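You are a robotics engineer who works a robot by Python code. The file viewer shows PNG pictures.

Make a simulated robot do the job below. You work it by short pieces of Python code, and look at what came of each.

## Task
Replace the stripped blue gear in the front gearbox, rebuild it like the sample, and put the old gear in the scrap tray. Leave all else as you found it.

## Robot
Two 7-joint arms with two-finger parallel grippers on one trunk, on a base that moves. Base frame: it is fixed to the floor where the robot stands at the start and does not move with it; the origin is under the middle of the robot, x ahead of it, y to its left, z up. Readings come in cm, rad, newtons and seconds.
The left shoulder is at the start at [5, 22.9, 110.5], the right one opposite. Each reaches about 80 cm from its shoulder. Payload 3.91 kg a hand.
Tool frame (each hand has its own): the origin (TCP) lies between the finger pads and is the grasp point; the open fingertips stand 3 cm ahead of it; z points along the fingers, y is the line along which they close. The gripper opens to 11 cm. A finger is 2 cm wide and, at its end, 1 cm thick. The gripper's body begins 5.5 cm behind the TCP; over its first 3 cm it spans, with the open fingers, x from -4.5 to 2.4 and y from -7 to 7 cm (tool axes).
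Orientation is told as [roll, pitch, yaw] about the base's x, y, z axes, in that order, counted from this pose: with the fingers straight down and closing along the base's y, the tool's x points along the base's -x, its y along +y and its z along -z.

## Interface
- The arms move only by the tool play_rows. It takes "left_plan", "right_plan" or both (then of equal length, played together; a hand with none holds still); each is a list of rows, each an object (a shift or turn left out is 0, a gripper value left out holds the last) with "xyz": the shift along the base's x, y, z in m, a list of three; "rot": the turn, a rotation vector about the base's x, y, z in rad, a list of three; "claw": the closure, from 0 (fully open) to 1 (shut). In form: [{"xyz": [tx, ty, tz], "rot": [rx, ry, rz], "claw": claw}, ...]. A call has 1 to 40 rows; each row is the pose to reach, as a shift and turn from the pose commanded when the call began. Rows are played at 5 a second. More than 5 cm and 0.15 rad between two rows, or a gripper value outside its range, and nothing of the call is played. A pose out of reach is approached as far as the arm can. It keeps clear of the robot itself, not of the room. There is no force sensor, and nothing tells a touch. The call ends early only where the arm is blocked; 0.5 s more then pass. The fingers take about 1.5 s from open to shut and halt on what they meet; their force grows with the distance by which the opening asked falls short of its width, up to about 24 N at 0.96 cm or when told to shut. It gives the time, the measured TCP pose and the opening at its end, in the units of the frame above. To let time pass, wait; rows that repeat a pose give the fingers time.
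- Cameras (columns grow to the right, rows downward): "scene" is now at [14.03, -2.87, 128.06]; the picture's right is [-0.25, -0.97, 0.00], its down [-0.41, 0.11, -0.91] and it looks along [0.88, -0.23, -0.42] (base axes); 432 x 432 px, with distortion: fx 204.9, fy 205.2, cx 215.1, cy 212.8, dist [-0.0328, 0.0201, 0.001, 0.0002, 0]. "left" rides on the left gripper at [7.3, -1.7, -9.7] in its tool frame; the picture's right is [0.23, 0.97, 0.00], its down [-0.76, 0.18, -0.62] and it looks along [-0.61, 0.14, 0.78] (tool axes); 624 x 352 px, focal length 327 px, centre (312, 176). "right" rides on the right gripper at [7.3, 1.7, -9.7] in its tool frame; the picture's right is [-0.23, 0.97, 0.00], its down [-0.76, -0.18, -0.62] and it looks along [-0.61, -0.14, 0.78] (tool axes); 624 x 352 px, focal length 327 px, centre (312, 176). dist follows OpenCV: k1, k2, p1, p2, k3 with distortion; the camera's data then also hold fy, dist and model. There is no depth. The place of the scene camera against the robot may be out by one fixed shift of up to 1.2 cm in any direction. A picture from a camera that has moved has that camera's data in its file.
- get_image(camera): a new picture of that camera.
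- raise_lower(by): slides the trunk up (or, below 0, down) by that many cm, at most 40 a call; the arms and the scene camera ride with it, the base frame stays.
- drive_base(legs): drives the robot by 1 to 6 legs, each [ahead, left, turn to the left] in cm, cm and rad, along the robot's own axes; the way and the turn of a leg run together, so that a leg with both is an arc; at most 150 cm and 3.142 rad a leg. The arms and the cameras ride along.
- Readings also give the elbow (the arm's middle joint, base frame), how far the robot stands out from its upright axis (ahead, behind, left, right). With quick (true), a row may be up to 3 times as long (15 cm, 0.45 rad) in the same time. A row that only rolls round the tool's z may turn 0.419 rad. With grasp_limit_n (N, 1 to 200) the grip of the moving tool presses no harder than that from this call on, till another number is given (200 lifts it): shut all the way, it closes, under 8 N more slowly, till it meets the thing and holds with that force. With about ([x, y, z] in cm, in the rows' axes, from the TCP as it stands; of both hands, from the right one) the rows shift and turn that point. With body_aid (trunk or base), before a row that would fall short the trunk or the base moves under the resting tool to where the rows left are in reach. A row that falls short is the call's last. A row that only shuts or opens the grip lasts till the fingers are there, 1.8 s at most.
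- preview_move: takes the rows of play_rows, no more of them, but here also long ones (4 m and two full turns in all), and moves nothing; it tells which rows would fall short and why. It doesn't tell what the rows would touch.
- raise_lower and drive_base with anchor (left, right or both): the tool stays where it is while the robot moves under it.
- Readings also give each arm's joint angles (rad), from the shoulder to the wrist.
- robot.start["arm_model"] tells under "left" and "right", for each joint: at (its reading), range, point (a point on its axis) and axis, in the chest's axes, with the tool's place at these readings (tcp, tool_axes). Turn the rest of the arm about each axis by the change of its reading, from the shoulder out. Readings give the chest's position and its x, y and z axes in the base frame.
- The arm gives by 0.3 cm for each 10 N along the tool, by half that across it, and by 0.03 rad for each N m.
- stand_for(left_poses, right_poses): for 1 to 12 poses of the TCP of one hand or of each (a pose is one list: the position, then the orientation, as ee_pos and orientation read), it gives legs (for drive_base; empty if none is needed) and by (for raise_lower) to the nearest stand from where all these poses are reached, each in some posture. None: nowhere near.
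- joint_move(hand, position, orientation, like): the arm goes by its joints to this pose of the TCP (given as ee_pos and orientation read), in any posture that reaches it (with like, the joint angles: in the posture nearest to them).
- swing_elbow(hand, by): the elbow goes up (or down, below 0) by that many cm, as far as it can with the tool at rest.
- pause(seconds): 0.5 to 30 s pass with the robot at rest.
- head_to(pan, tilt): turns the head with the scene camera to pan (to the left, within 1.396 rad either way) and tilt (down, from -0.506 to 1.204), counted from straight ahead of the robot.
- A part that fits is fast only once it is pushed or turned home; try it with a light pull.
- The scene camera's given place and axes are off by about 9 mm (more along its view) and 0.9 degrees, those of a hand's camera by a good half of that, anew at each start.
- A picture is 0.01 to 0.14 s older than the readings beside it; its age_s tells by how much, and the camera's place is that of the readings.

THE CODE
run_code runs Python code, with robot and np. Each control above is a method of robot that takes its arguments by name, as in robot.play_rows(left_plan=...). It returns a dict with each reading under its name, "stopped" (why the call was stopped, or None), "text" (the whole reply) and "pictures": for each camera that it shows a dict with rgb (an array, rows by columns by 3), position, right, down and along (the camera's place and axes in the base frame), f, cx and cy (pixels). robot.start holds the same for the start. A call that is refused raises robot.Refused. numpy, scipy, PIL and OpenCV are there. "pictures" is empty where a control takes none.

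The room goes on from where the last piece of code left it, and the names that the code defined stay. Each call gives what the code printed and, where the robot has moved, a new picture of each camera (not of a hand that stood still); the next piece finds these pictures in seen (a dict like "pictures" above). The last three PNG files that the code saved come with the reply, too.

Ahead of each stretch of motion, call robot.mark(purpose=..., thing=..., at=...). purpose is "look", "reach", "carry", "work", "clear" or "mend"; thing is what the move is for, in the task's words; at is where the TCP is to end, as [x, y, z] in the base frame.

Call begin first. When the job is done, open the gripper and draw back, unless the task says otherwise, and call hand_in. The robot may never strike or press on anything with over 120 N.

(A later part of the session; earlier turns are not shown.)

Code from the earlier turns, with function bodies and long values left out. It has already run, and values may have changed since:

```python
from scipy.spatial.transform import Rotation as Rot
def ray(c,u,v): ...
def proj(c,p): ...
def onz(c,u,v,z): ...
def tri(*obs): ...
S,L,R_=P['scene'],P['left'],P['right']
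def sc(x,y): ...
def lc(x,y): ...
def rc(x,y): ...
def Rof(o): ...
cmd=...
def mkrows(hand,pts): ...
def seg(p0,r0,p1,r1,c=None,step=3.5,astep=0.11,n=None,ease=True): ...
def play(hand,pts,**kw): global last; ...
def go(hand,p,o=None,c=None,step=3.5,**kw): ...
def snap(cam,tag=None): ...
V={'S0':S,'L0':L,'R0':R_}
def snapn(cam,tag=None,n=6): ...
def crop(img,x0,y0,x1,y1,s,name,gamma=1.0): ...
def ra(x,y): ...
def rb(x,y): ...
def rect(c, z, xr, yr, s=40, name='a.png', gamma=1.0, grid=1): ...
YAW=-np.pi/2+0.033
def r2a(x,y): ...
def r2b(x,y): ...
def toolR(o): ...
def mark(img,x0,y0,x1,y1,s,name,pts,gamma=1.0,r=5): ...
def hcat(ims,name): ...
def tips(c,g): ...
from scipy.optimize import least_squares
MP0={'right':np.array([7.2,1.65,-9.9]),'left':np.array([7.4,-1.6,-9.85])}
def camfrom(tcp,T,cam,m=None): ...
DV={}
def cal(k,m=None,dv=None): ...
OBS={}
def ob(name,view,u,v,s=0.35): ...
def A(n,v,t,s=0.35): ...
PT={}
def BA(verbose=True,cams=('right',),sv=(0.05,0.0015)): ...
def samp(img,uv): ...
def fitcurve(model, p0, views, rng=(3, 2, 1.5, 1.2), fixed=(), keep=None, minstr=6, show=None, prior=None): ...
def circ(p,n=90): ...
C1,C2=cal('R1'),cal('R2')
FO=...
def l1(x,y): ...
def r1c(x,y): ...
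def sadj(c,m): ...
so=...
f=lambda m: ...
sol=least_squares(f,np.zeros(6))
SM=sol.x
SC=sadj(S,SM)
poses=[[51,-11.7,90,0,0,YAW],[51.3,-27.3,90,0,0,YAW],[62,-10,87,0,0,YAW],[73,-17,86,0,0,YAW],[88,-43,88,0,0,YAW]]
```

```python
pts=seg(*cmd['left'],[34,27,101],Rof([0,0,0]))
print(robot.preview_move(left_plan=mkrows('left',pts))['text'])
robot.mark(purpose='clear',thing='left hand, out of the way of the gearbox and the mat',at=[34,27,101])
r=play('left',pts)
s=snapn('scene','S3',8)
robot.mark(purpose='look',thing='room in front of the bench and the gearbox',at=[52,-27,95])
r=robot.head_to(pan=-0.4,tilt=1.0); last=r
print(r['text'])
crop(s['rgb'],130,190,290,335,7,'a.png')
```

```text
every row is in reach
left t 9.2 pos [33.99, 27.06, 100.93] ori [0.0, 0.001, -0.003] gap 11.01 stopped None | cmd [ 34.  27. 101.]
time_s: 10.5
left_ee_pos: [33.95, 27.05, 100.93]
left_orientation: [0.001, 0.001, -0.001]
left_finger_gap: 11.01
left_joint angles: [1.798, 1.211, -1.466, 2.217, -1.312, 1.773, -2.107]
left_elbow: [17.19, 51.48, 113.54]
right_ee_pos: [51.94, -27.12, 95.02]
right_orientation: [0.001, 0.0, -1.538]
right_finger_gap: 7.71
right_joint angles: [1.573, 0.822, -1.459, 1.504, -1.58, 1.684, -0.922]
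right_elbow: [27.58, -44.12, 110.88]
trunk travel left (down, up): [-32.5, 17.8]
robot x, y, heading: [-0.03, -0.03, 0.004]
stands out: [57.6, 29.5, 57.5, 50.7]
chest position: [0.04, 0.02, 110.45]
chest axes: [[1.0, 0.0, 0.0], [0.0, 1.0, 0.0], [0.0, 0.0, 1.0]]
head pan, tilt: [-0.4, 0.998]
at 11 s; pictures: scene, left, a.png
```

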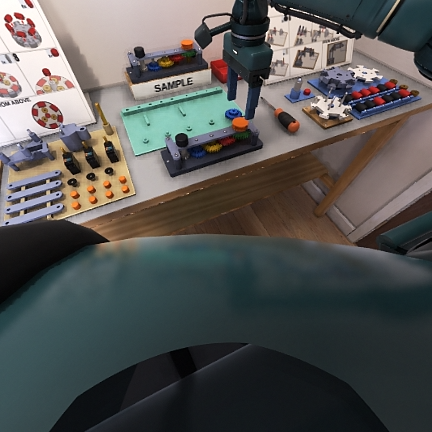

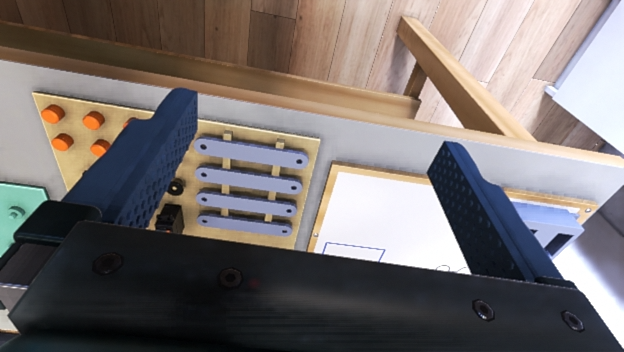

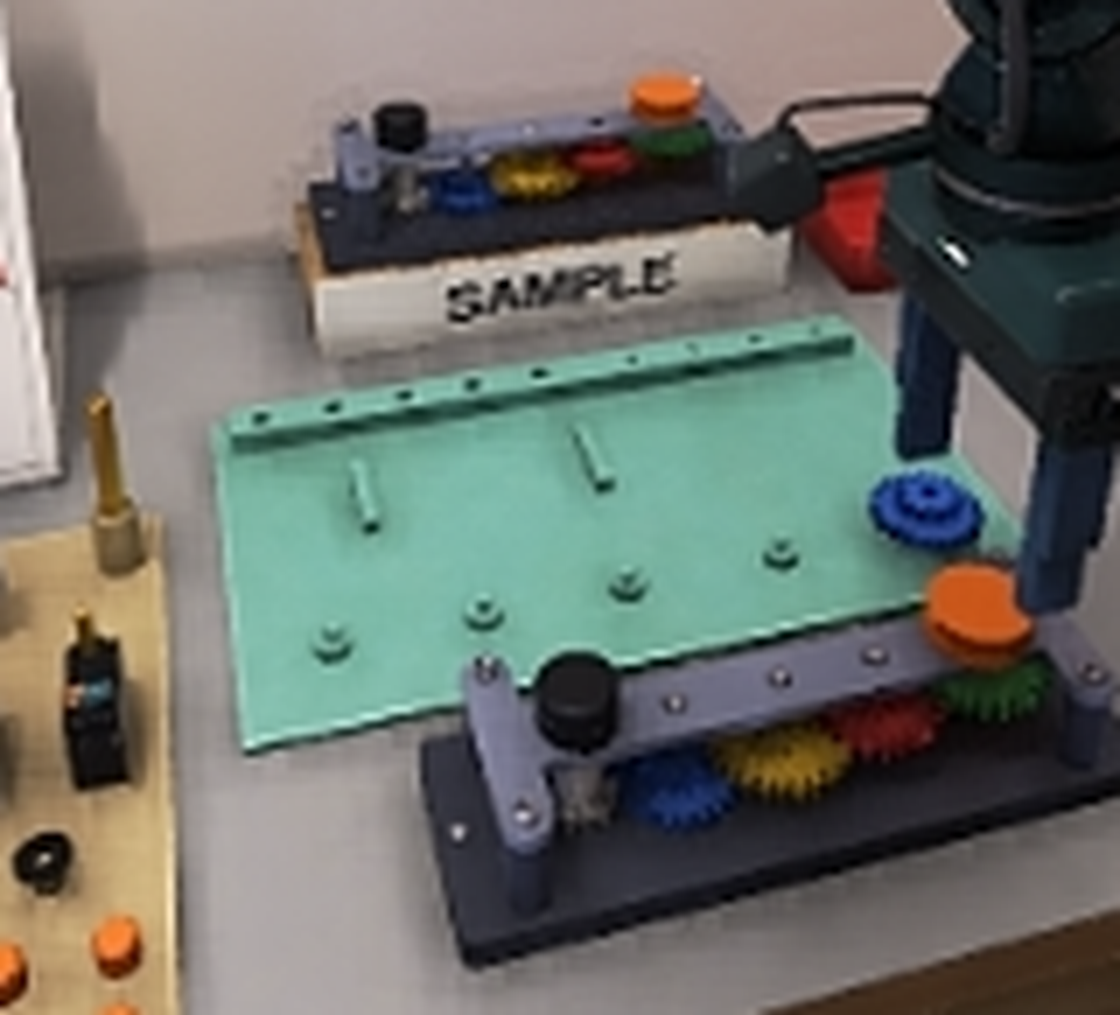

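```python
s4=snapn('scene','S4',4); print({k:v for k,v in s4.items() if k in('position','along','down','right')})
for u,v in [(215,236),(300,241),(120,240),(215,343)]:
    o,d=ray(s4,u,v); print(u,v,d.round(2),[onz(s4,u,v,z).round(1) for z in (120,115,110,82)])
AM=robot.start['arm_model']
def fk(hand,q):
    m=AM[hand]; Rm=np.eye(3); t=np.zeros(3); P_=[]
    for i in range(7):
        a=np.array(m['axis'][i]);a/=np.linalg.norm(a); p=np.array(m['point'][i])
        P_.append(Rm@p+t)
        Ri=Rot.from_rotvec(a*(q[i]-m['at'][i])).as_matrix()
        t=t+Rm@(p-Ri@p); Rm=Rm@Ri
    return Rm@np.array(m['tcp'])+t, Rm@np.array(m['tool_axes']).T, P_
def ik(hand,p,o,chest,q0):
    T=toolR(o); rg=np.array(AM[hand]['range'])
    def f(q):
        pp,TT,_=fk(hand,q); return np.concatenate([pp+chest-p,30*Rot.from_matrix(TT@T.T).as_rotvec(),0.05*(q-q0)])
    s=least_squares(f,np.clip(q0,rg[:,0]+.06,rg[:,1]-.06),bounds=(rg[:,0]+.05,rg[:,1]-.05)); return s.x.round(2),np.linalg.norm(s.fun[:6]).round(2)
q0=np.array(last['right_joint angles'])
for ch in ([18,0,110.5],[20,-4,110.5]):
    print(ch)
    for p,o in [([48,-30.4,90],[0,0,YAW]),([51,-11.7,90],[0,0,YAW]),([51,-15,96],[0,0,YAW]),([62,-10,87],[0,0,YAW]),([73,-12,86],[0,0,YAW]),([79.5,-34,87],[0,0,YAW]),([88.5,-42,88],[0,0,YAW]),([88.5,-42,88],[0.4,0,YAW])]:
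        print(p,o[0],*ik('right',np.array(p),o,np.array(ch),q0))
print(toolR([0.4,0,YAW]).round(2))
```

```text
{'position': array([ 10.59,  -3.24, 122.22]), 'right': array([-0.3896, -0.921 ,  0.    ]), 'down': array([-0.7744,  0.3276, -0.5413]), 'along': array([ 0.4985, -0.2109, -0.8408])}
215 236 [ 0.41 -0.17 -0.9 ] [array([ 11.6,  -3.7, 120. ]), array([ 13.9,  -4.6, 115. ]), array([ 16.2,  -5.6, 110. ]), array([ 28.9, -11. ,  82. ])]
300 241 [ 0.21 -0.5  -0.84] [array([ 11.1,  -4.6, 120. ]), array([ 12.4,  -7.6, 115. ]), array([ 13.7, -10.6, 110. ]), array([ 20.7, -27.4,  82. ])]
120 240 [ 0.52  0.24 -0.82] [array([ 12. ,  -2.6, 120. ]), array([ 15.2,  -1.2, 115. ]), array([ 18.3,   0.3, 110. ]), array([36. ,  8.3, 82. ])]
215 343 [ 0. -0. -1.] [array([ 10.6,  -3.2, 120. ]), array([ 10.6,  -3.2, 115. ]), array([ 10.6,  -3.2, 110. ]), array([10.7, -3.3, 82. ])]
[18, 0, 110.5]
[48, -30.4, 90] 0 [ 1.47  1.45 -1.53  2.39 -1.62  1.54 -0.66] 0.0
[51, -11.7, 90] 0 [ 1.45  0.71 -1.5   2.24 -1.65  1.62 -0.08] 0.0
[51, -15, 96] 0 [ 1.61  0.83 -1.44  2.27 -1.45  1.67 -0.15] 0.0
[62, -10, 87] 0 [ 1.42  0.56 -1.52  1.79 -1.7   1.56 -0.38] 0.0
[73, -12, 86] 0 [ 1.44  0.41 -1.53  1.27 -1.69  1.52 -0.74] 0.0
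[79.5, -34, 87] 0 [ 1.47  0.59 -1.51  0.8  -1.64  1.52 -1.39] 0.0
[88.5, -42, 88] 0 [ 1.51  0.35 -1.55  0.13 -1.59  1.41 -1.82] 6.08
[88.5, -42, 88] 0.4 [ 1.48  0.38 -1.45  0.13 -1.55  1.11 -1.89] 0.27
[20, -4, 110.5]
[48, -30.4, 90] 0 [ 1.26  1.34 -1.3   2.46 -1.64  1.61 -0.49] 0.65
[51, -11.7, 90] 0 [ 1.45  0.56 -1.51  2.24 -1.65  1.63  0.07] 0.0
[51, -15, 96] 0 [ 1.63  0.68 -1.45  2.29 -1.44  1.66  0.01] 0.0
[62, -10, 87] 0 [ 1.41  0.46 -1.53  1.81 -1.71  1.58 -0.26] 0.0
[73, -12, 86] 0 [ 1.43  0.35 -1.53  1.33 -1.7   1.53 -0.63] 0.0
[79.5, -34, 87] 0 [ 1.46  0.63 -1.51  1.02 -1.65  1.52 -1.21] 0.0
[88.5, -42, 88] 0 [ 1.51  0.3  -1.58  0.13 -1.56  1.45 -1.77] 3.58
[88.5, -42, 88] 0.4 [ 1.44  0.62 -1.46  0.73 -1.7   1.12 -1.49] 0.0
[[-0.03  0.92  0.39]
 [ 1.    0.03  0.01]
 [ 0.    0.39 -0.92]]
at 11 s; pictures: none, as the robot has not moved
```

```python
robot.mark(purpose='reach',thing='stand from which gearbox, mat and scrap tray are in reach',at=[52,-27,95])
r=robot.drive_base(legs=[[18,-2,0]],anchor='right'); last=r
print(r['text'])
r=robot.head_to(pan=-0.4,tilt=0.65); last=r
c=snapn('right','R3'); print(c['tcp'],c['ori'])
C3=cal('R3')
po=fitcurve(circ,[51.35,-27.3,88.62,2.0],[C3],fixed=(2,),rng=(8,4,2,1.5),show='a.png')
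```

```text
time_s: 15.0
left_ee_pos: [52.09, 25.03, 101.01]
left_orientation: [0.001, 0.001, -0.003]
left_finger_gap: 11.01
left_joint angles: [1.798, 1.211, -1.466, 2.217, -1.311, 1.773, -2.107]
left_elbow: [35.69, 49.24, 113.29]
right_ee_pos: [52.11, -26.97, 95.07]
right_orientation: [0.001, 0.0, -1.54]
right_finger_gap: 7.71
right_joint angles: [1.566, 1.173, -1.421, 2.274, -1.482, 1.684, -0.499]
right_elbow: [37.03, -53.03, 110.77]
trunk travel left (down, up): [-32.3, 18.0]
robot x, y, heading: [18.09, -2.3, 0.001]
stands out: [39.7, 29.5, 57.5, 56.9]
chest position: [18.17, -1.88, 110.35]
chest axes: [[1.0, -0.0008, -0.0001], [0.0008, 1.0, 0.0], [0.0001, 0.0, 1.0]]
head pan, tilt: [-0.4, 0.998]
[ 52.1  -26.98  95.09] [ 1.00e-03  0.00e+00 -1.54e+00]
fit [ 51.324 -27.219  88.62    2.007] n 88 med 0.11
at 16 s; pictures: scene, left, a.png
```

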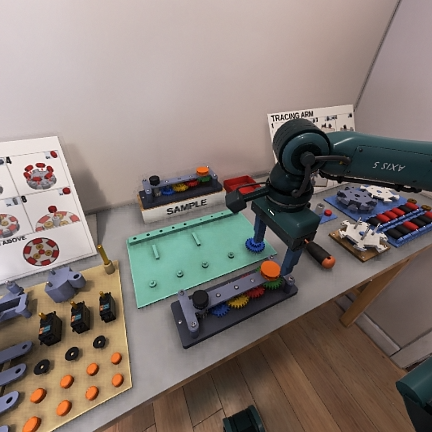

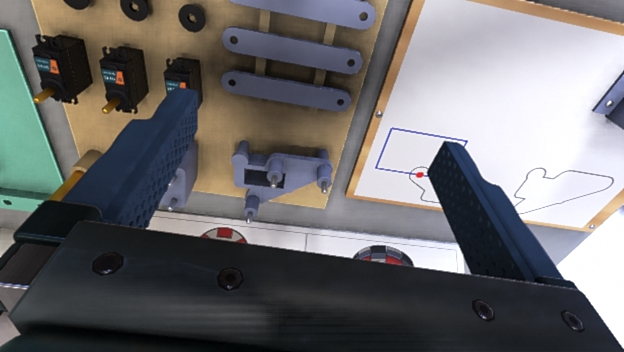

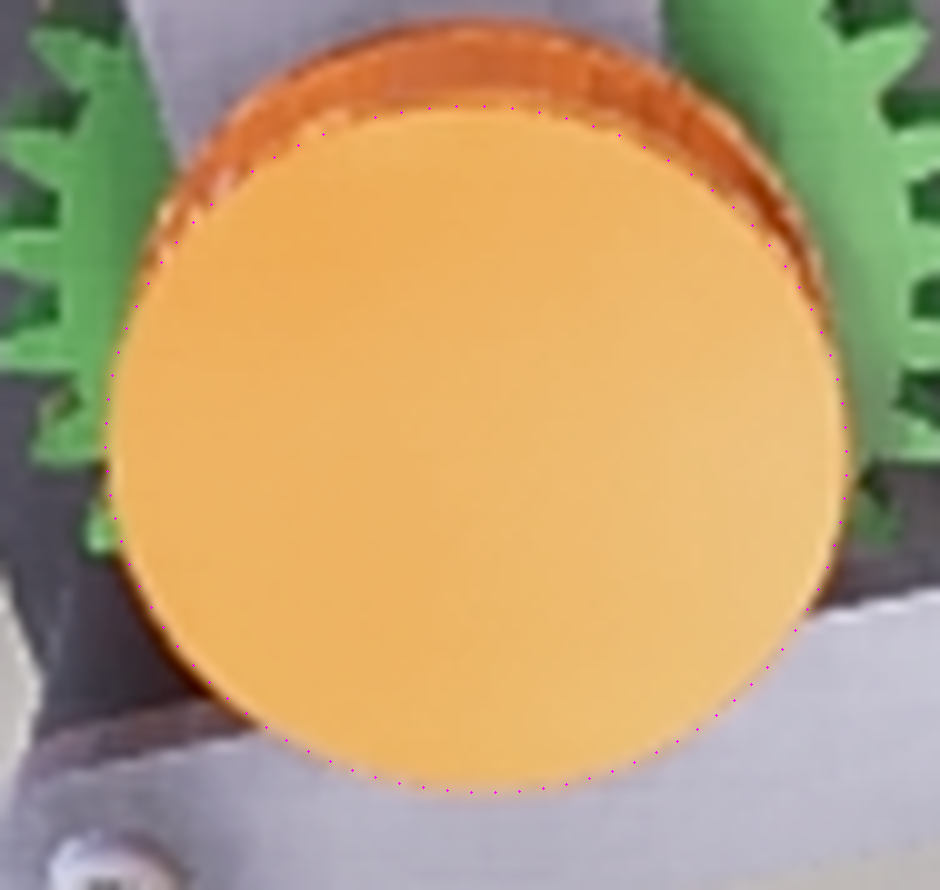

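```python
cmd['right'][0]=np.array([52.05,-27.0,95.03]); cmd['left'][0]=np.array([52.09,25.03,101.0])
robot.mark(purpose='reach',thing='orange wheel of the front gearbox',at=[51.34,-27.27,90.3])
r=go('right',[51.34,-27.27,90.3],c=0.5,step=1.5)
c=snapn('right','R4'); C4=cal('R4')
po=fitcurve(circ,[51.35,-27.3,88.62,2.0],[C4],fixed=(2,),rng=(8,4,2,1.5))
po=fitcurve(circ,[51.35,-27.3,88.62,2.0],[C4,C3,C2,C1],rng=(4,2,1.5))
crop(c['rgb'],200,20,440,240,5,'a.png')
```

```text
right t 17.6 pos [51.31, -27.51, 90.3] ori [0.001, 0.0, -1.54] gap 5.51 stopped None | cmd [ 51.34 -27.27  90.3 ]
fit [ 51.298 -27.484  88.62    2.009] n 88 med 0.14
fit [ 51.335 -27.291  88.655   1.985] n 330 med 0.37
at 18 s; pictures: scene, right, a.png
```

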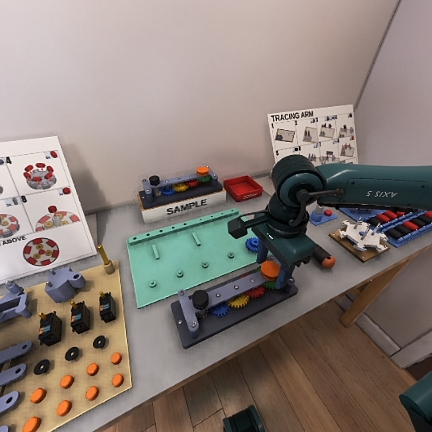

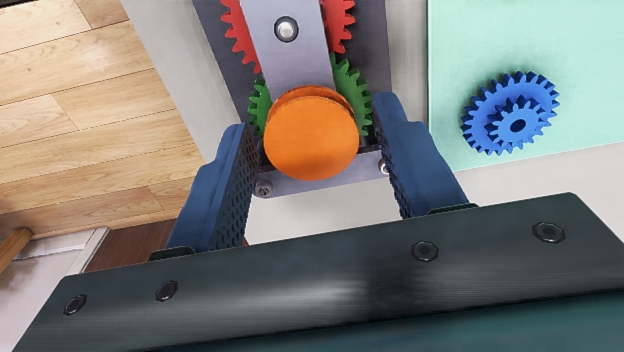

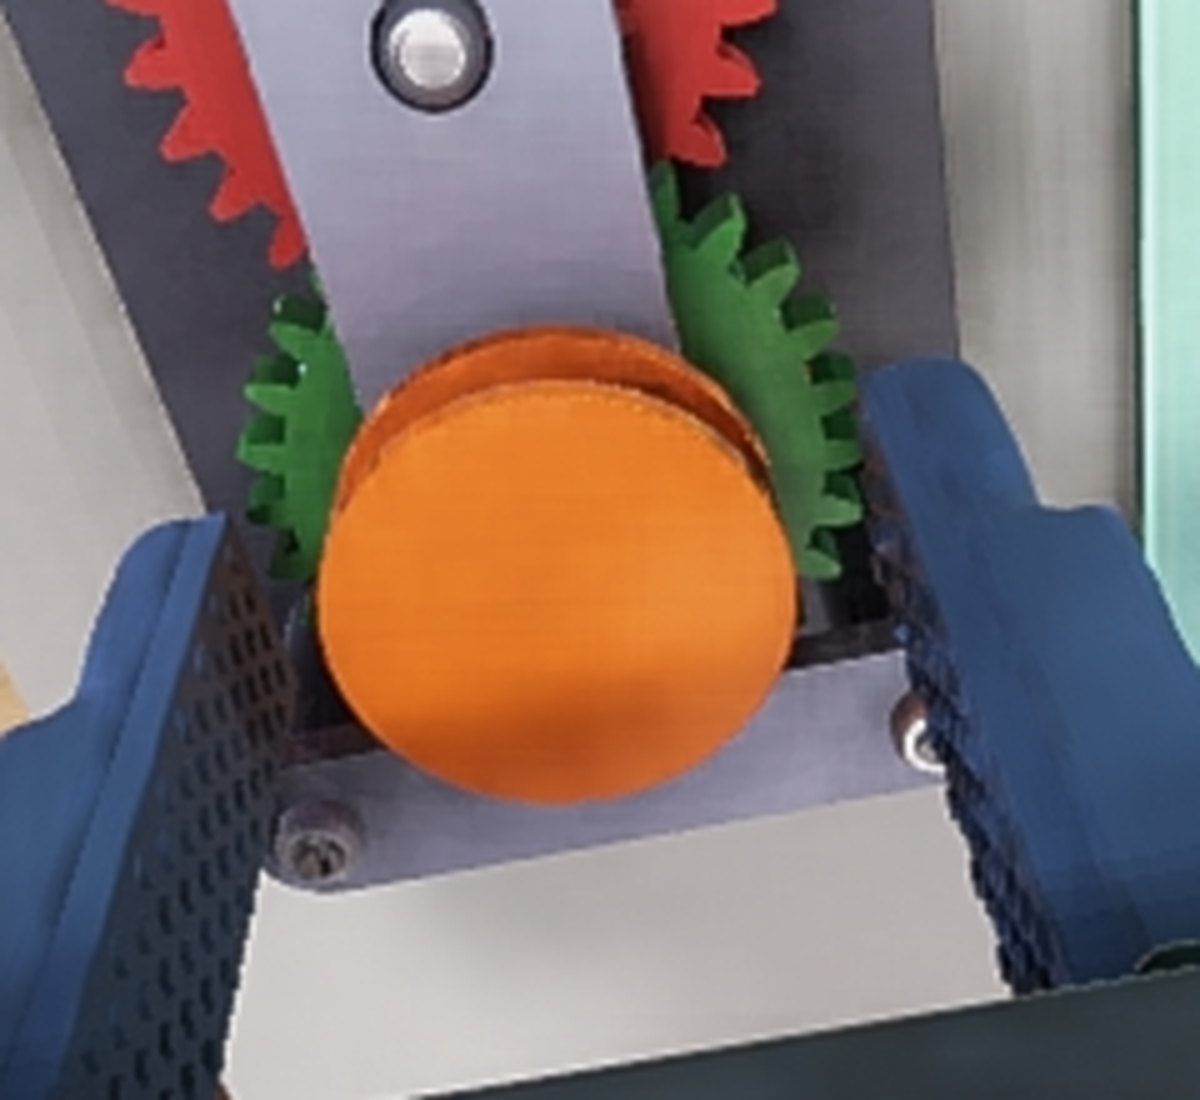

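```python
c=snapn('right','R4',16)
print(c['position']-toolR([0,0,YAW])@MP0['right'],c['tcp'])
hcat([mark(c['rgb'],248,174,280,204,20,None,[],0.7),mark(V['R3']['rgb'],348,112,378,142,20,None,[],1.0)],'a.png')
hcat([mark(V['R1']['rgb'],226,67,250,91,24,None,[],1.3),mark(V['R1']['rgb'],504,0,528,20,24,None,[],1.0)],'b.png')
```

```text
[ 51.47845522 -27.25052007  90.23      ] [ 51.31 -27.51  90.3 ]
at 18 s; pictures: a.png, b.png
```

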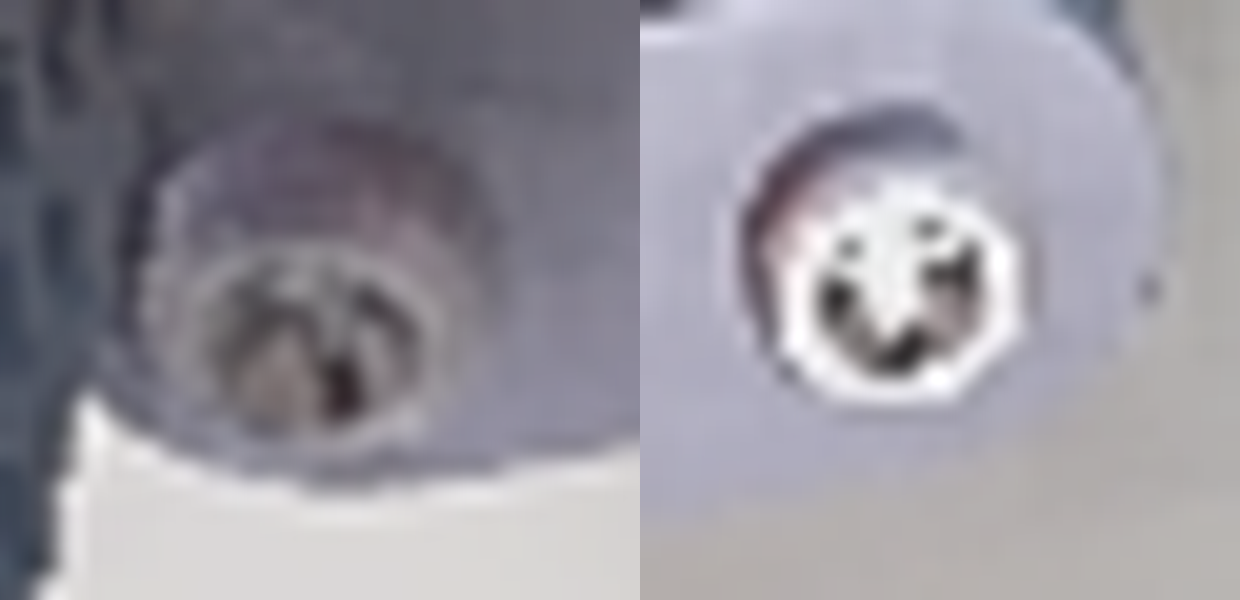

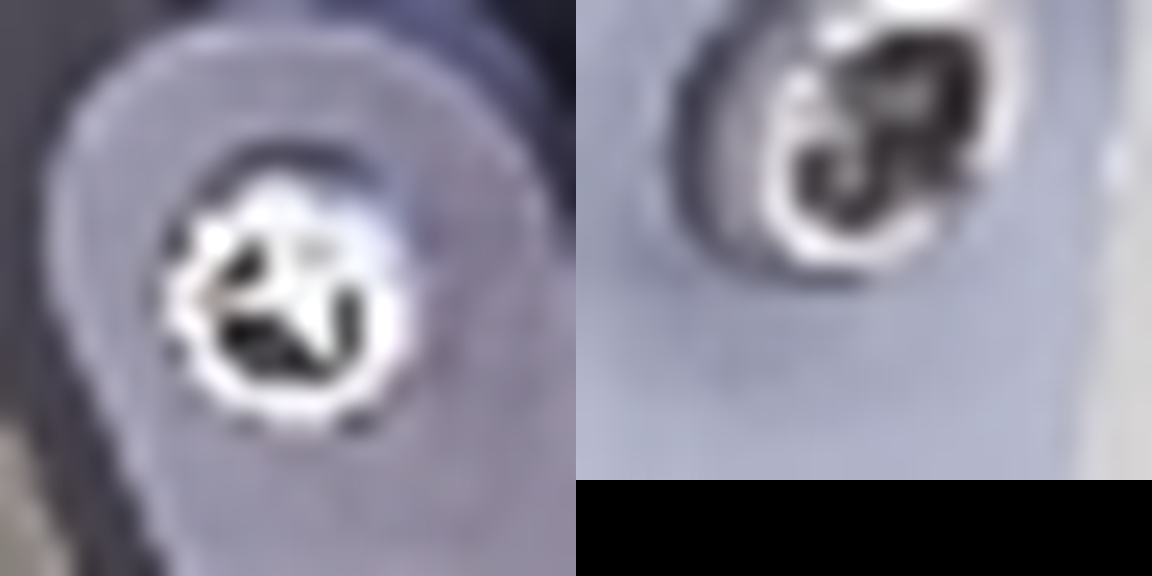

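```python
_snap0=snap
def snap(cam,tag=None):
    c=_snap0(cam)
    if cam!='scene':
        c['meas']=c['tcp'];c['mori']=c['ori']; c['tcp']=cmd[cam][0].copy(); c['ori']=cmd[cam][1].as_euler('xyz')
    if tag: V[tag]=c
    return c
V['R4']['tcp']=cmd['right'][0].copy();V['R4']['ori']=np.array([0,0,YAW]);V['R3']['tcp']=np.array([52.05,-27.0,95.03]);V['R3']['ori']=np.array([0,0,YAW])
def grip(hand,c,n=1,**kw):
    p,r_=cmd[hand]; return play(hand,[(p,r_,c)]*n,**kw)
robot.mark(purpose='work',thing='pull the orange wheel off its shaft',at=[51.34,-27.27,93.3])
r=grip('right',1.0)
c=snapn('right','R5')
p,rr=cmd['right']
r=play('right',seg(p,rr,p+[0,0,1.0],rr,n=5,ease=False)+seg(p+[0,0,1.0],rr,p+[0,0,3.0],rr,n=4,ease=False))
c=snapn('right','R6')
hcat([mark(V['R5']['rgb'],220,0,420,220,3,None,[]),mark(c['rgb'],220,0,420,220,3,None,[])],'a.png')
s=snapn('scene',None,6); crop(s['rgb'],225,230,315,320,10,'b.png')
```

```text
right t 18.7 pos [51.31, -27.51, 90.3] ori [0.001, 0.0, -1.54] gap 3.91 stopped None | cmd [ 51.34 -27.27  90.3 ]
right t 20.8 pos [51.35, -27.26, 93.24] ori [0.001, 0.0, -1.54] gap 3.91 stopped None | cmd [ 51.34 -27.27  93.3 ]
at 21 s; pictures: scene, right, a.png, b.png
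```

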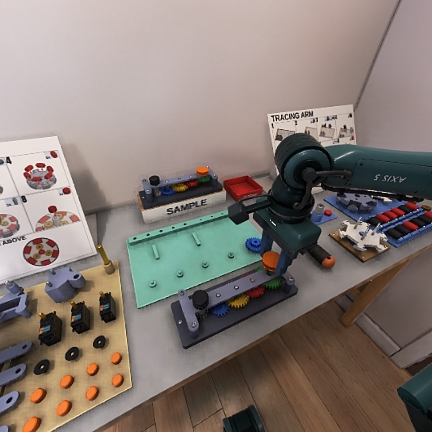

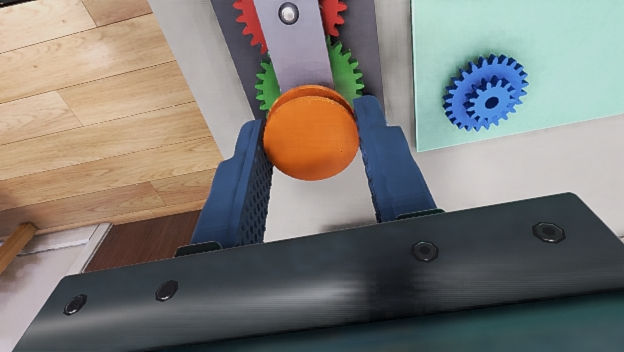

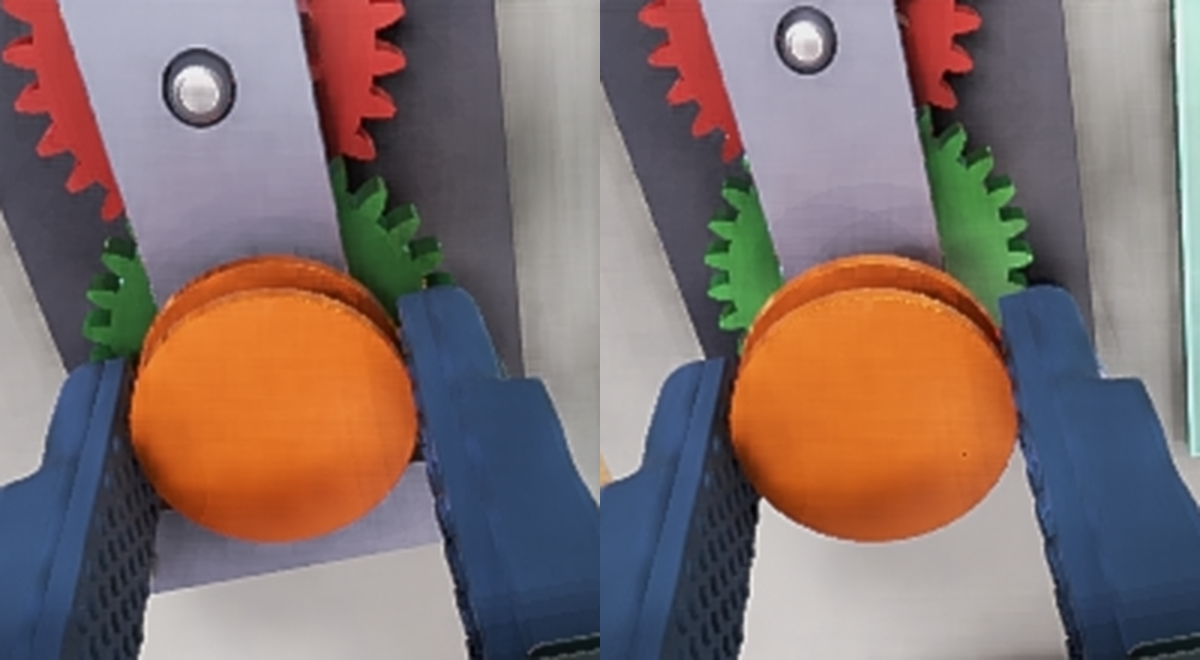

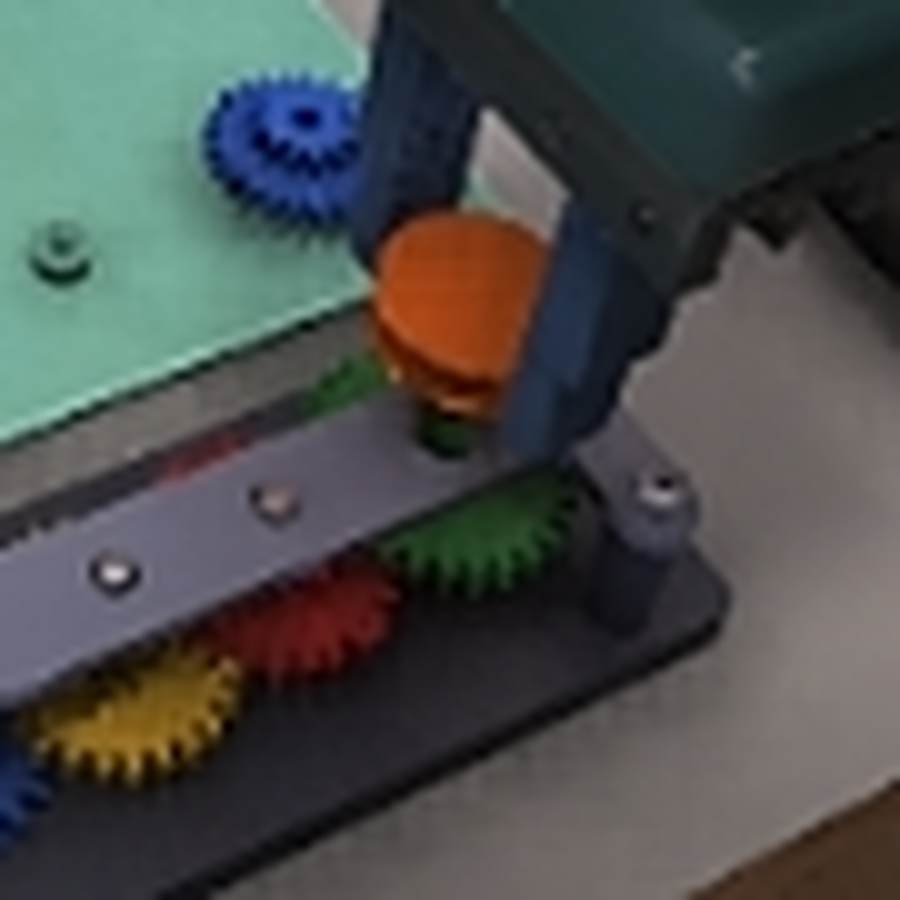

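```python
c=V['R6']
hcat([mark(V['R6']['rgb'],405,138,435,162,16,None,[]),mark(V['R1']['rgb'],225,143,255,167,16,None,[])],'a.png')
hcat([mark(V['R4']['rgb'],495,105,540,145,10,None,[]),mark(V['R6']['rgb'],470,83,515,123,10,None,[]),mark(V['R3']['rgb'],448,77,493,117,10,None,[])],'b.png')
hcat([mark(V['R4']['rgb'],268,12,304,48,12,None,[]),mark(V['R6']['rgb'],272,0,308,36,12,None,[]),mark(V['R3']['rgb'],262,0,298,36,12,None,[])],'c.png')
```

```text
at 21 s; pictures: a.png, b.png, c.png
```

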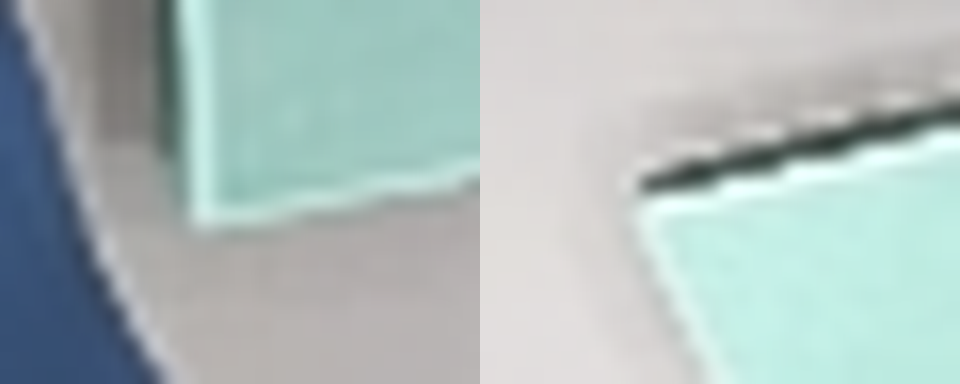

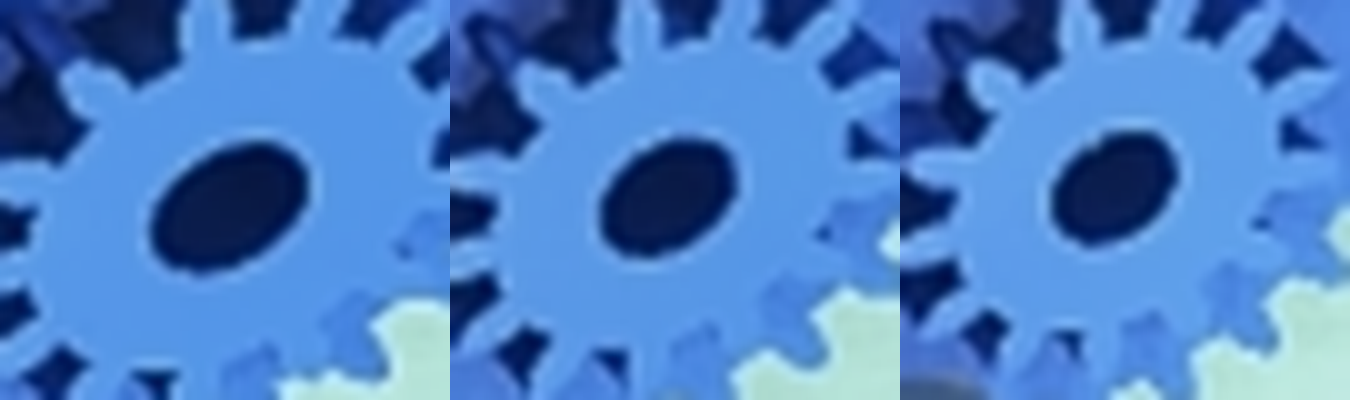

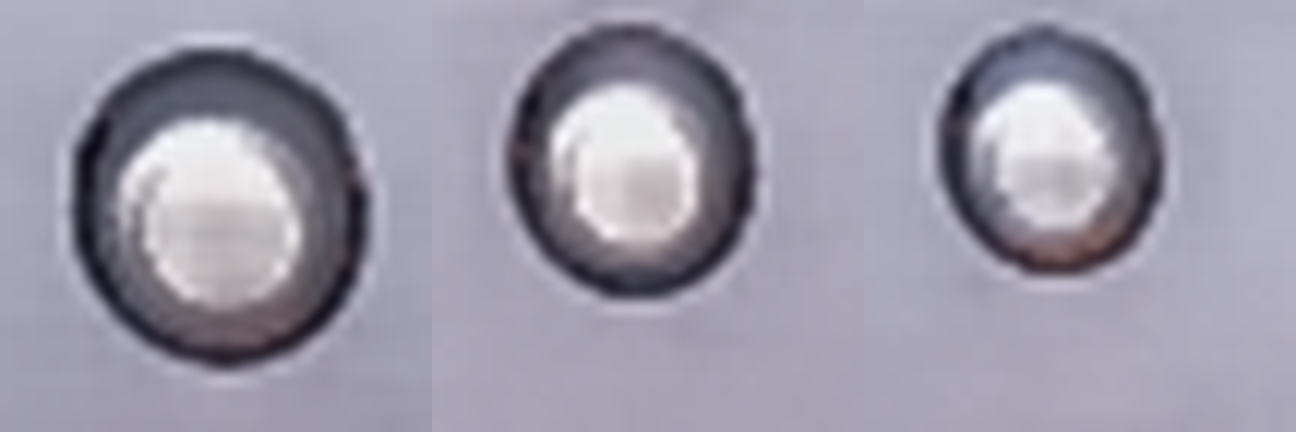

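```python
import io,contextlib
def quiet(f,*a,**k):
    with contextlib.redirect_stdout(io.StringIO()): return f(*a,**k)
def cobs(name,view,p,s=0.2,rng=(3,2,1.5,1.2),keep=None,fixed=(2,)):
    c=cal(view); q=quiet(fitcurve,lambda p:circ(p,48),p,[c],fixed=fixed,rng=rng,keep=keep)
    u,v=proj(c,q[:3])[0]; ob(name,view,u,v,s); print(name,view,q.round(3)); return q
for v in ['R1','R2','R3','R4','R6']:
    cobs('new',v,[62.14,-31.02,84.62,0.42]); cobs('redhole',v,[51.23,-23.08,87.0,0.46],rng=(2,1.5,1.2))
for v in ['R1','R2','R3','R4']: cobs('orange',v,[51.34,-27.28,88.62,2.0])
ob('matR','R6',405+191/16,138+231/16,0.4); ob('matR','R1',225+(634-480)/16,143+203/16,0.5)
FO[7]=('right',7.71,-1,1,399.7,129.5)
BA(cams=('right','left'),sv=(0.06,0.0012))
```

```text
new R1 [ 62.189 -31.039  84.62    0.382]
redhole R1 [ 51.217 -23.044  87.      0.415]
new R2 [ 62.129 -31.028  84.62    0.399]
redhole R2 [ 51.241 -23.136  87.      0.47 ]
new R3 [ 62.095 -30.907  84.62    0.404]
redhole R3 [ 51.156 -23.019  87.      0.474]
new R4 [ 62.157 -30.92   84.62    0.405]
redhole R4 [ 51.213 -23.028  87.      0.475]
new R6 [ 62.061 -30.983  84.62    0.404]
redhole R6 [ 51.148 -23.097  87.      0.475]
orange R1 [ 51.373 -27.265  88.62    2.   ]
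orange R2 [ 51.35  -27.313  88.62    1.992]
orange R3 [ 51.277 -27.217  88.62    1.999]
orange R4 [ 51.328 -27.24   88.62    2.012]
cost 35.4 n 56 finger [0.957 3.003 0.048]
mount right [ 0.1105 -0.067  -0.1133 -0.0123  0.0042  0.0008] +- [0.0664 0.041  0.0957 0.0021 0.0031 0.0019]
mount left [ 0.162  -0.6075  0.0445  0.0009  0.0007  0.0073] +- [0.0817 0.0942 0.0956 0.0049 0.0048 0.0031]
L1 [-0.0363 -0.0088 -0.0227  0.0001  0.0001 -0.0002]
R0 [ 0.0272  0.0146  0.0352  0.0003 -0.0004 -0.    ]
R1 [-0.0271 -0.0338 -0.0383  0.      0.0006 -0.0002]
R2 [-0.0124  0.0834  0.0441  0.0003 -0.0003  0.0007]
R3 [ 0.0276 -0.0484  0.0037 -0.0003 -0.0002 -0.0005]
R4 [-0.0209 -0.0398 -0.0357 -0.      0.0004 -0.0005]
R6 [ 0.0419  0.0326  0.0137  0.     -0.0002 -0.    ]
NR [ 48.19 -30.34  87.41] +- [0.04 0.05 0.11]
FR [ 54.6  -30.21  87.35] +- [0.04 0.07 0.14]
red [ 51.19 -23.03  87.2 ] +- [0.03 0.04 0.13]
orange [ 51.31 -27.25  88.66] +- [0.03 0.05 0.11]
new [ 62.2  -31.03  84.5 ] +- [0.07 0.08 0.17]
blue [ 50.93 -15.32  87.29] +- [0.08 0.06 0.18]
yel [ 51.06 -19.31  87.26] +- [0.09 0.05 0.2 ]
FL [53.98 -9.06 87.42] +- [0.1  0.07 0.18]
matL [5.734e+01 3.000e-02 8.207e+01] +- [0.15 0.12 0.25]
peg2 [ 62.   -23.91  82.72] +- [0.23 0.1  0.34]
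redhole [ 51.19 -23.06  86.98] +- [0.03 0.04 0.12]
matR [ 58.14 -35.48  82.36] +- [0.07 0.13 0.22]
[('fing', 7.71, [0.1, -1.0])]
at 21 s; pictures: none, as the robot has not moved
```

```python
C6=cal('R6')
pt=fitcurve(circ,[51.31,-27.25,91.62,2.0],[C6],fixed=(3,),rng=(4,2,1.5))
def arc(p):
    a=np.radians(np.linspace(60,120,30)); return np.stack([p[0]+p[3]*np.cos(a),p[1]+p[3]*np.sin(a),np.full(30,p[2])],1),np.stack([-np.sin(a),np.cos(a),0*a],1)
pb=fitcurve(arc,[pt[0],pt[1],pt[2]-1.4,2.0],[C6],fixed=(0,1,3),rng=(3,2,1.5),show='a.png')
s=snapn('scene','S5',10)
crop(s['rgb'],120,200,310,350,7,'b.png')
```

```text
fit [ 51.374 -27.169  91.706   2.   ] n 83 med 0.2
fit [ 51.374 -27.169  90.351   2.   ] n 30 med 0.1
at 21 s; pictures: a.png, b.png
```

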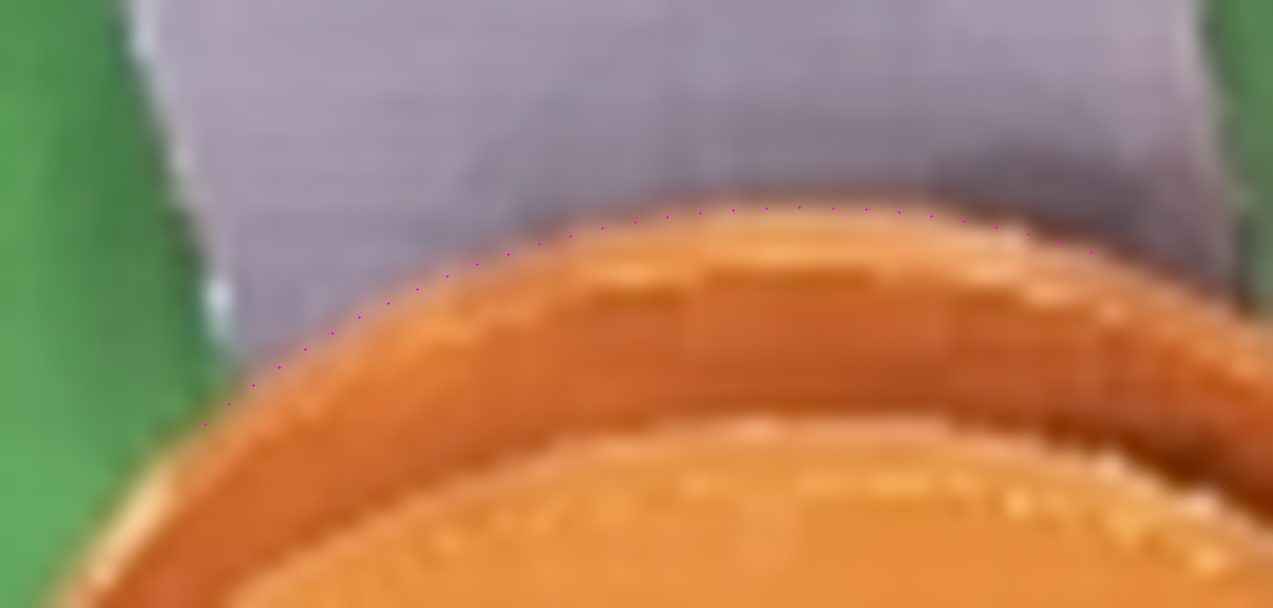

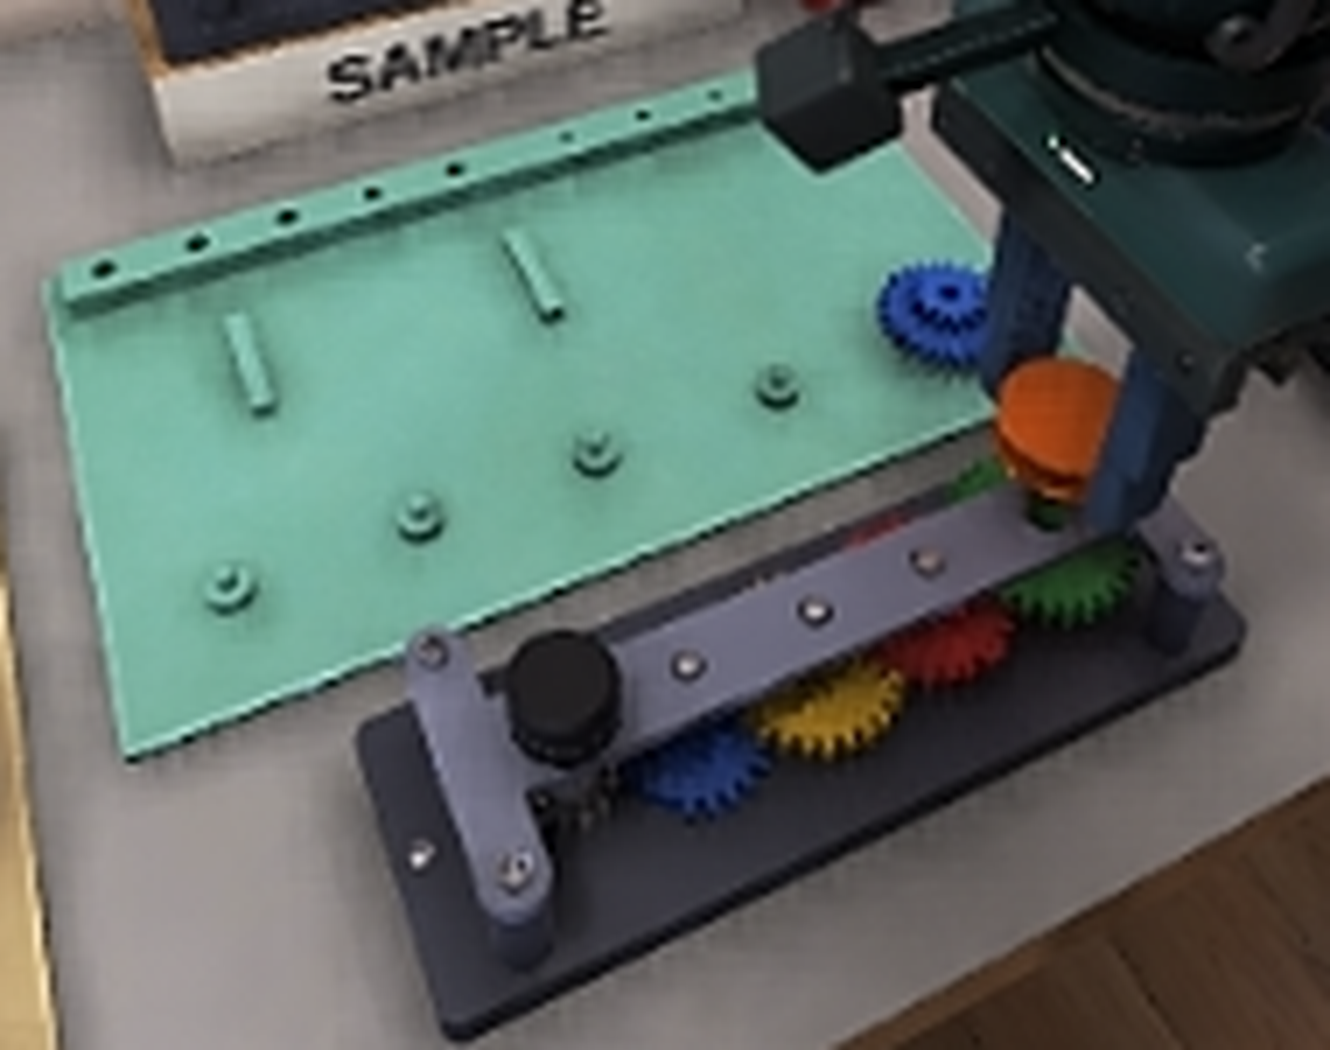

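```python
def s5(x,y): return (120+x/7,200+y/7)
so=[(PT['NR'],s5(1197,554)),(PT['FL'],s5(431,651)),(PT['blue'],s5(687,663)),(PT['yel'],s5(815,608)),(PT['red'],s5(928,561)),(PT['new'],s5(949,292)),(PT['peg2'],s5(778,384)),([57.3,0.03,82.2],s5(125,757))]
S5=V['S5']
f=lambda m: np.concatenate([(proj(sadj(S5,m),p)[0]-o)/0.3 for p,o in so]+[(m[:3]-SM[:3])/0.25,(m[3:]-SM[3:])/0.005])
sol=least_squares(f,SM); SM5=sol.x; print(SM5.round(4),sol.cost); SC5=sadj(S5,SM5)
for n,(x,y),z in [('NL',(515,868),87.4),('knob',(565,682),89.3),('peg5',(231,585),82.75),('peg4',(420,516),82.75),('peg3',(597,452),82.75),('ribL near',(262,402),83),('ribL far',(235,316),83),('ribR near',(552,308),83),('ribR far',(515,232),83),('h1',(103,268),83.4),('h5',(456,169),83.4),('s1',(567,137),83.4),('s2',(642,115),83.4),('s3',(714,95),83.4)]:
    print(n,onz(SC5,*s5(x,y),z).round(2))
print(tri((cal('R1'),*rb(690,392)[1:]),(SC5,*s5(565,682))))
pk=fitcurve(circ,[50.85,-11.7,89.2,1.35],[cal('R1')],fixed=(0,),show='a.png')
```

```text
[ 7.3200e-02  6.1590e-01  1.9637e+00 -1.8300e-02 -1.1000e-03  1.6000e-03] 6.037842655854579
NL [47.6  -9.28 87.4 ]
knob [ 50.64 -11.77  89.3 ]
peg5 [61.52 -3.93 82.75]
peg4 [ 61.69 -10.27  82.75]
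peg3 [ 61.83 -16.69  82.75]
ribL near [68.42 -6.27 83.  ]
ribL far [73.03 -6.1  83.  ]
ribR near [ 68.66 -17.45  83.  ]
ribR far [ 73.21 -17.46  83.  ]
h1 [77.24 -1.72 83.4 ]
h5 [ 77.44 -16.25  83.4 ]
s1 [ 77.56 -21.31  83.4 ]
s2 [ 77.68 -24.89  83.4 ]
s3 [ 77.72 -28.42  83.4 ]
(array([ 50.77, -11.8 ,  89.11]), [0.03, 0.03])
fit [ 50.85  -11.705  89.215   1.297] n 79 med 0.25
at 21 s; pictures: a.png
```

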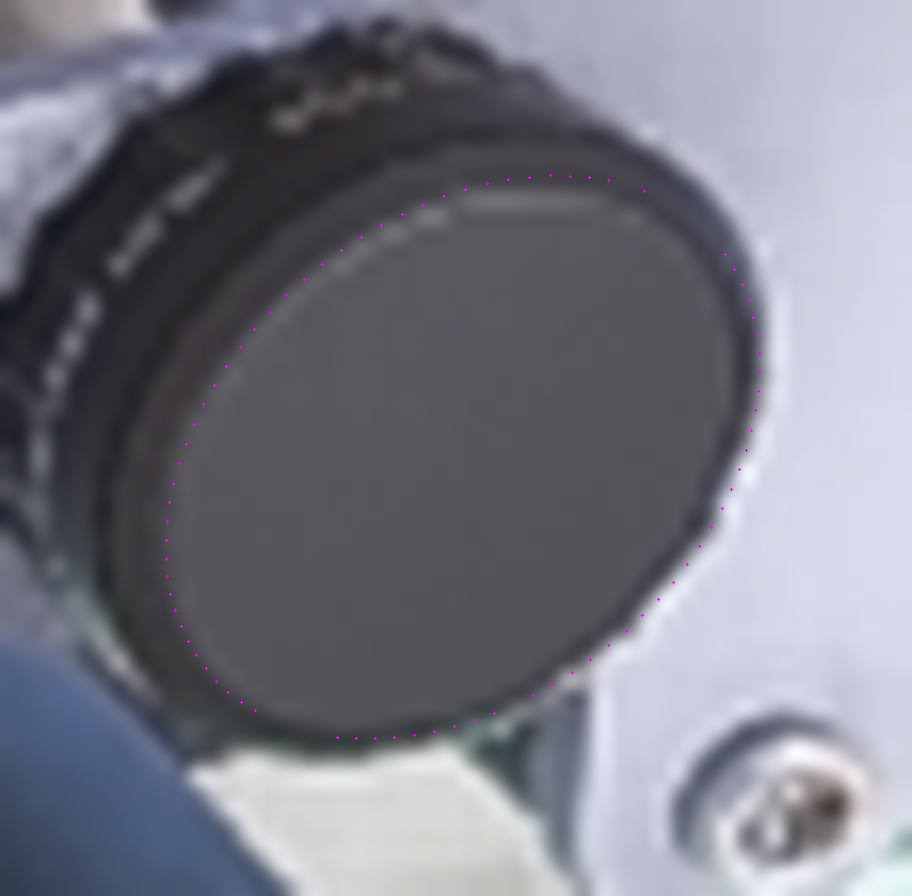

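```python
from scipy.spatial.transform import Slerp
def pathpts(hand,wps,vmax=3.6,acc=1.1,v0=0.6,v1=0.4,rad=2.0,amax=0.12,claw=None):
    # wps: list of pos or (pos, Rot); corners are rounded; claw: value or function of the path fraction
    P_=[cmd[hand][0]];Q=[cmd[hand][1]]
    for w in wps:
        if isinstance(w,tuple): P_.append(np.array(w[0],float));Q.append(w[1] if isinstance(w[1],Rot) else Rof(w[1]))
        else: P_.append(np.array(w,float));Q.append(Q[-1])
    n=len(P_); d=[max(np.linalg.norm(P_[i+1]-P_[i]),1e-6) for i in range(n-1)]
    rads=rad if isinstance(rad,(list,tuple)) else [rad]*(n-2)
    rr=[0]+[min(rads[i-1],d[i-1]*(0.5 if i>1 else 0.8),d[i]*(0.5 if i<n-2 else 0.8)) for i in range(1,n-1)]+[0]
    X=[];U=[]
    for i in range(n-1):
        a,b=rr[i]/d[i],1-rr[i+1]/d[i]
        for t in np.linspace(a,b,60): X.append(P_[i]+(P_[i+1]-P_[i])*t);U.append(i+t)
        if i<n-2:
            c=rr[i+1]/d[i+1]; A_=P_[i]+(P_[i+1]-P_[i])*b; C_=P_[i+1]+(P_[i+2]-P_[i+1])*c
            for t in np.linspace(0,1,30)[1:-1]:
                X.append((1-t)**2*A_+2*t*(1-t)*P_[i+1]+t*t*C_);U.append((1-t)**2*(i+b)+2*t*(1-t)*(i+1)+t*t*(i+1+c))
    X=np.array(X);U=np.clip(np.array(U),0,n-1); sl=Slerp(np.arange(n),Rot.concatenate(Q)); RR=sl(U)
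    ds=np.maximum(np.linalg.norm(np.diff(X,axis=0),axis=1),(RR[1:]*RR[:-1].inv()).magnitude()*vmax/amax)+1e-9
    s=np.concatenate([[0],np.cumsum(ds)]); Lt=s[-1]
    v=np.minimum(vmax,np.minimum(np.sqrt(v0**2+2*acc*s),np.sqrt(v1**2+2*acc*0.7*(Lt-s))))
    t=np.concatenate([[0],np.cumsum(ds/(0.5*(v[1:]+v[:-1])))]); N=int(np.ceil(t[-1])); out=[]
    for k in range(1,N+1):
        tt=t[-1]*k/N; p=np.array([np.interp(tt,t,X[:,j]) for j in range(3)]); u=np.interp(tt,t,U)
        cl=claw(np.interp(tt,t,s)/Lt) if callable(claw) else claw
        out.append((p,sl(min(u,n-1)),cl))
    return out
def path(hand,wps,opt={},**kw):
    pts=pathpts(hand,wps,**kw)
    while pts:
        r=play(hand,pts[:40],**opt); pts=pts[40:]
        if r['stopped']: break
    return r
def gap2c(g): return float(np.clip(1-g/11.0,0,1))
WHEEL_HOME=np.array([51.34,-27.27,90.3]); WHEEL_PARK=np.array([71,-32.3,85.38])
robot.mark(purpose='carry',thing='orange wheel to the mat',at=WHEEL_PARK.tolist())
r=path('right',[[58,-29,93.3],[71,-32.3,89.5],WHEEL_PARK],rad=[4,2.5])
c=snapn('right','R7'); crop(c['rgb'],0,0,624,352,2,'a.png')
```

```text
right t 23.2 pos [70.96, -32.29, 85.55] ori [-0.001, 0.0, -1.54] gap 3.92 stopped None | cmd [ 71.   -32.3   85.38]
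at 23 s; pictures: scene, right, a.png
```

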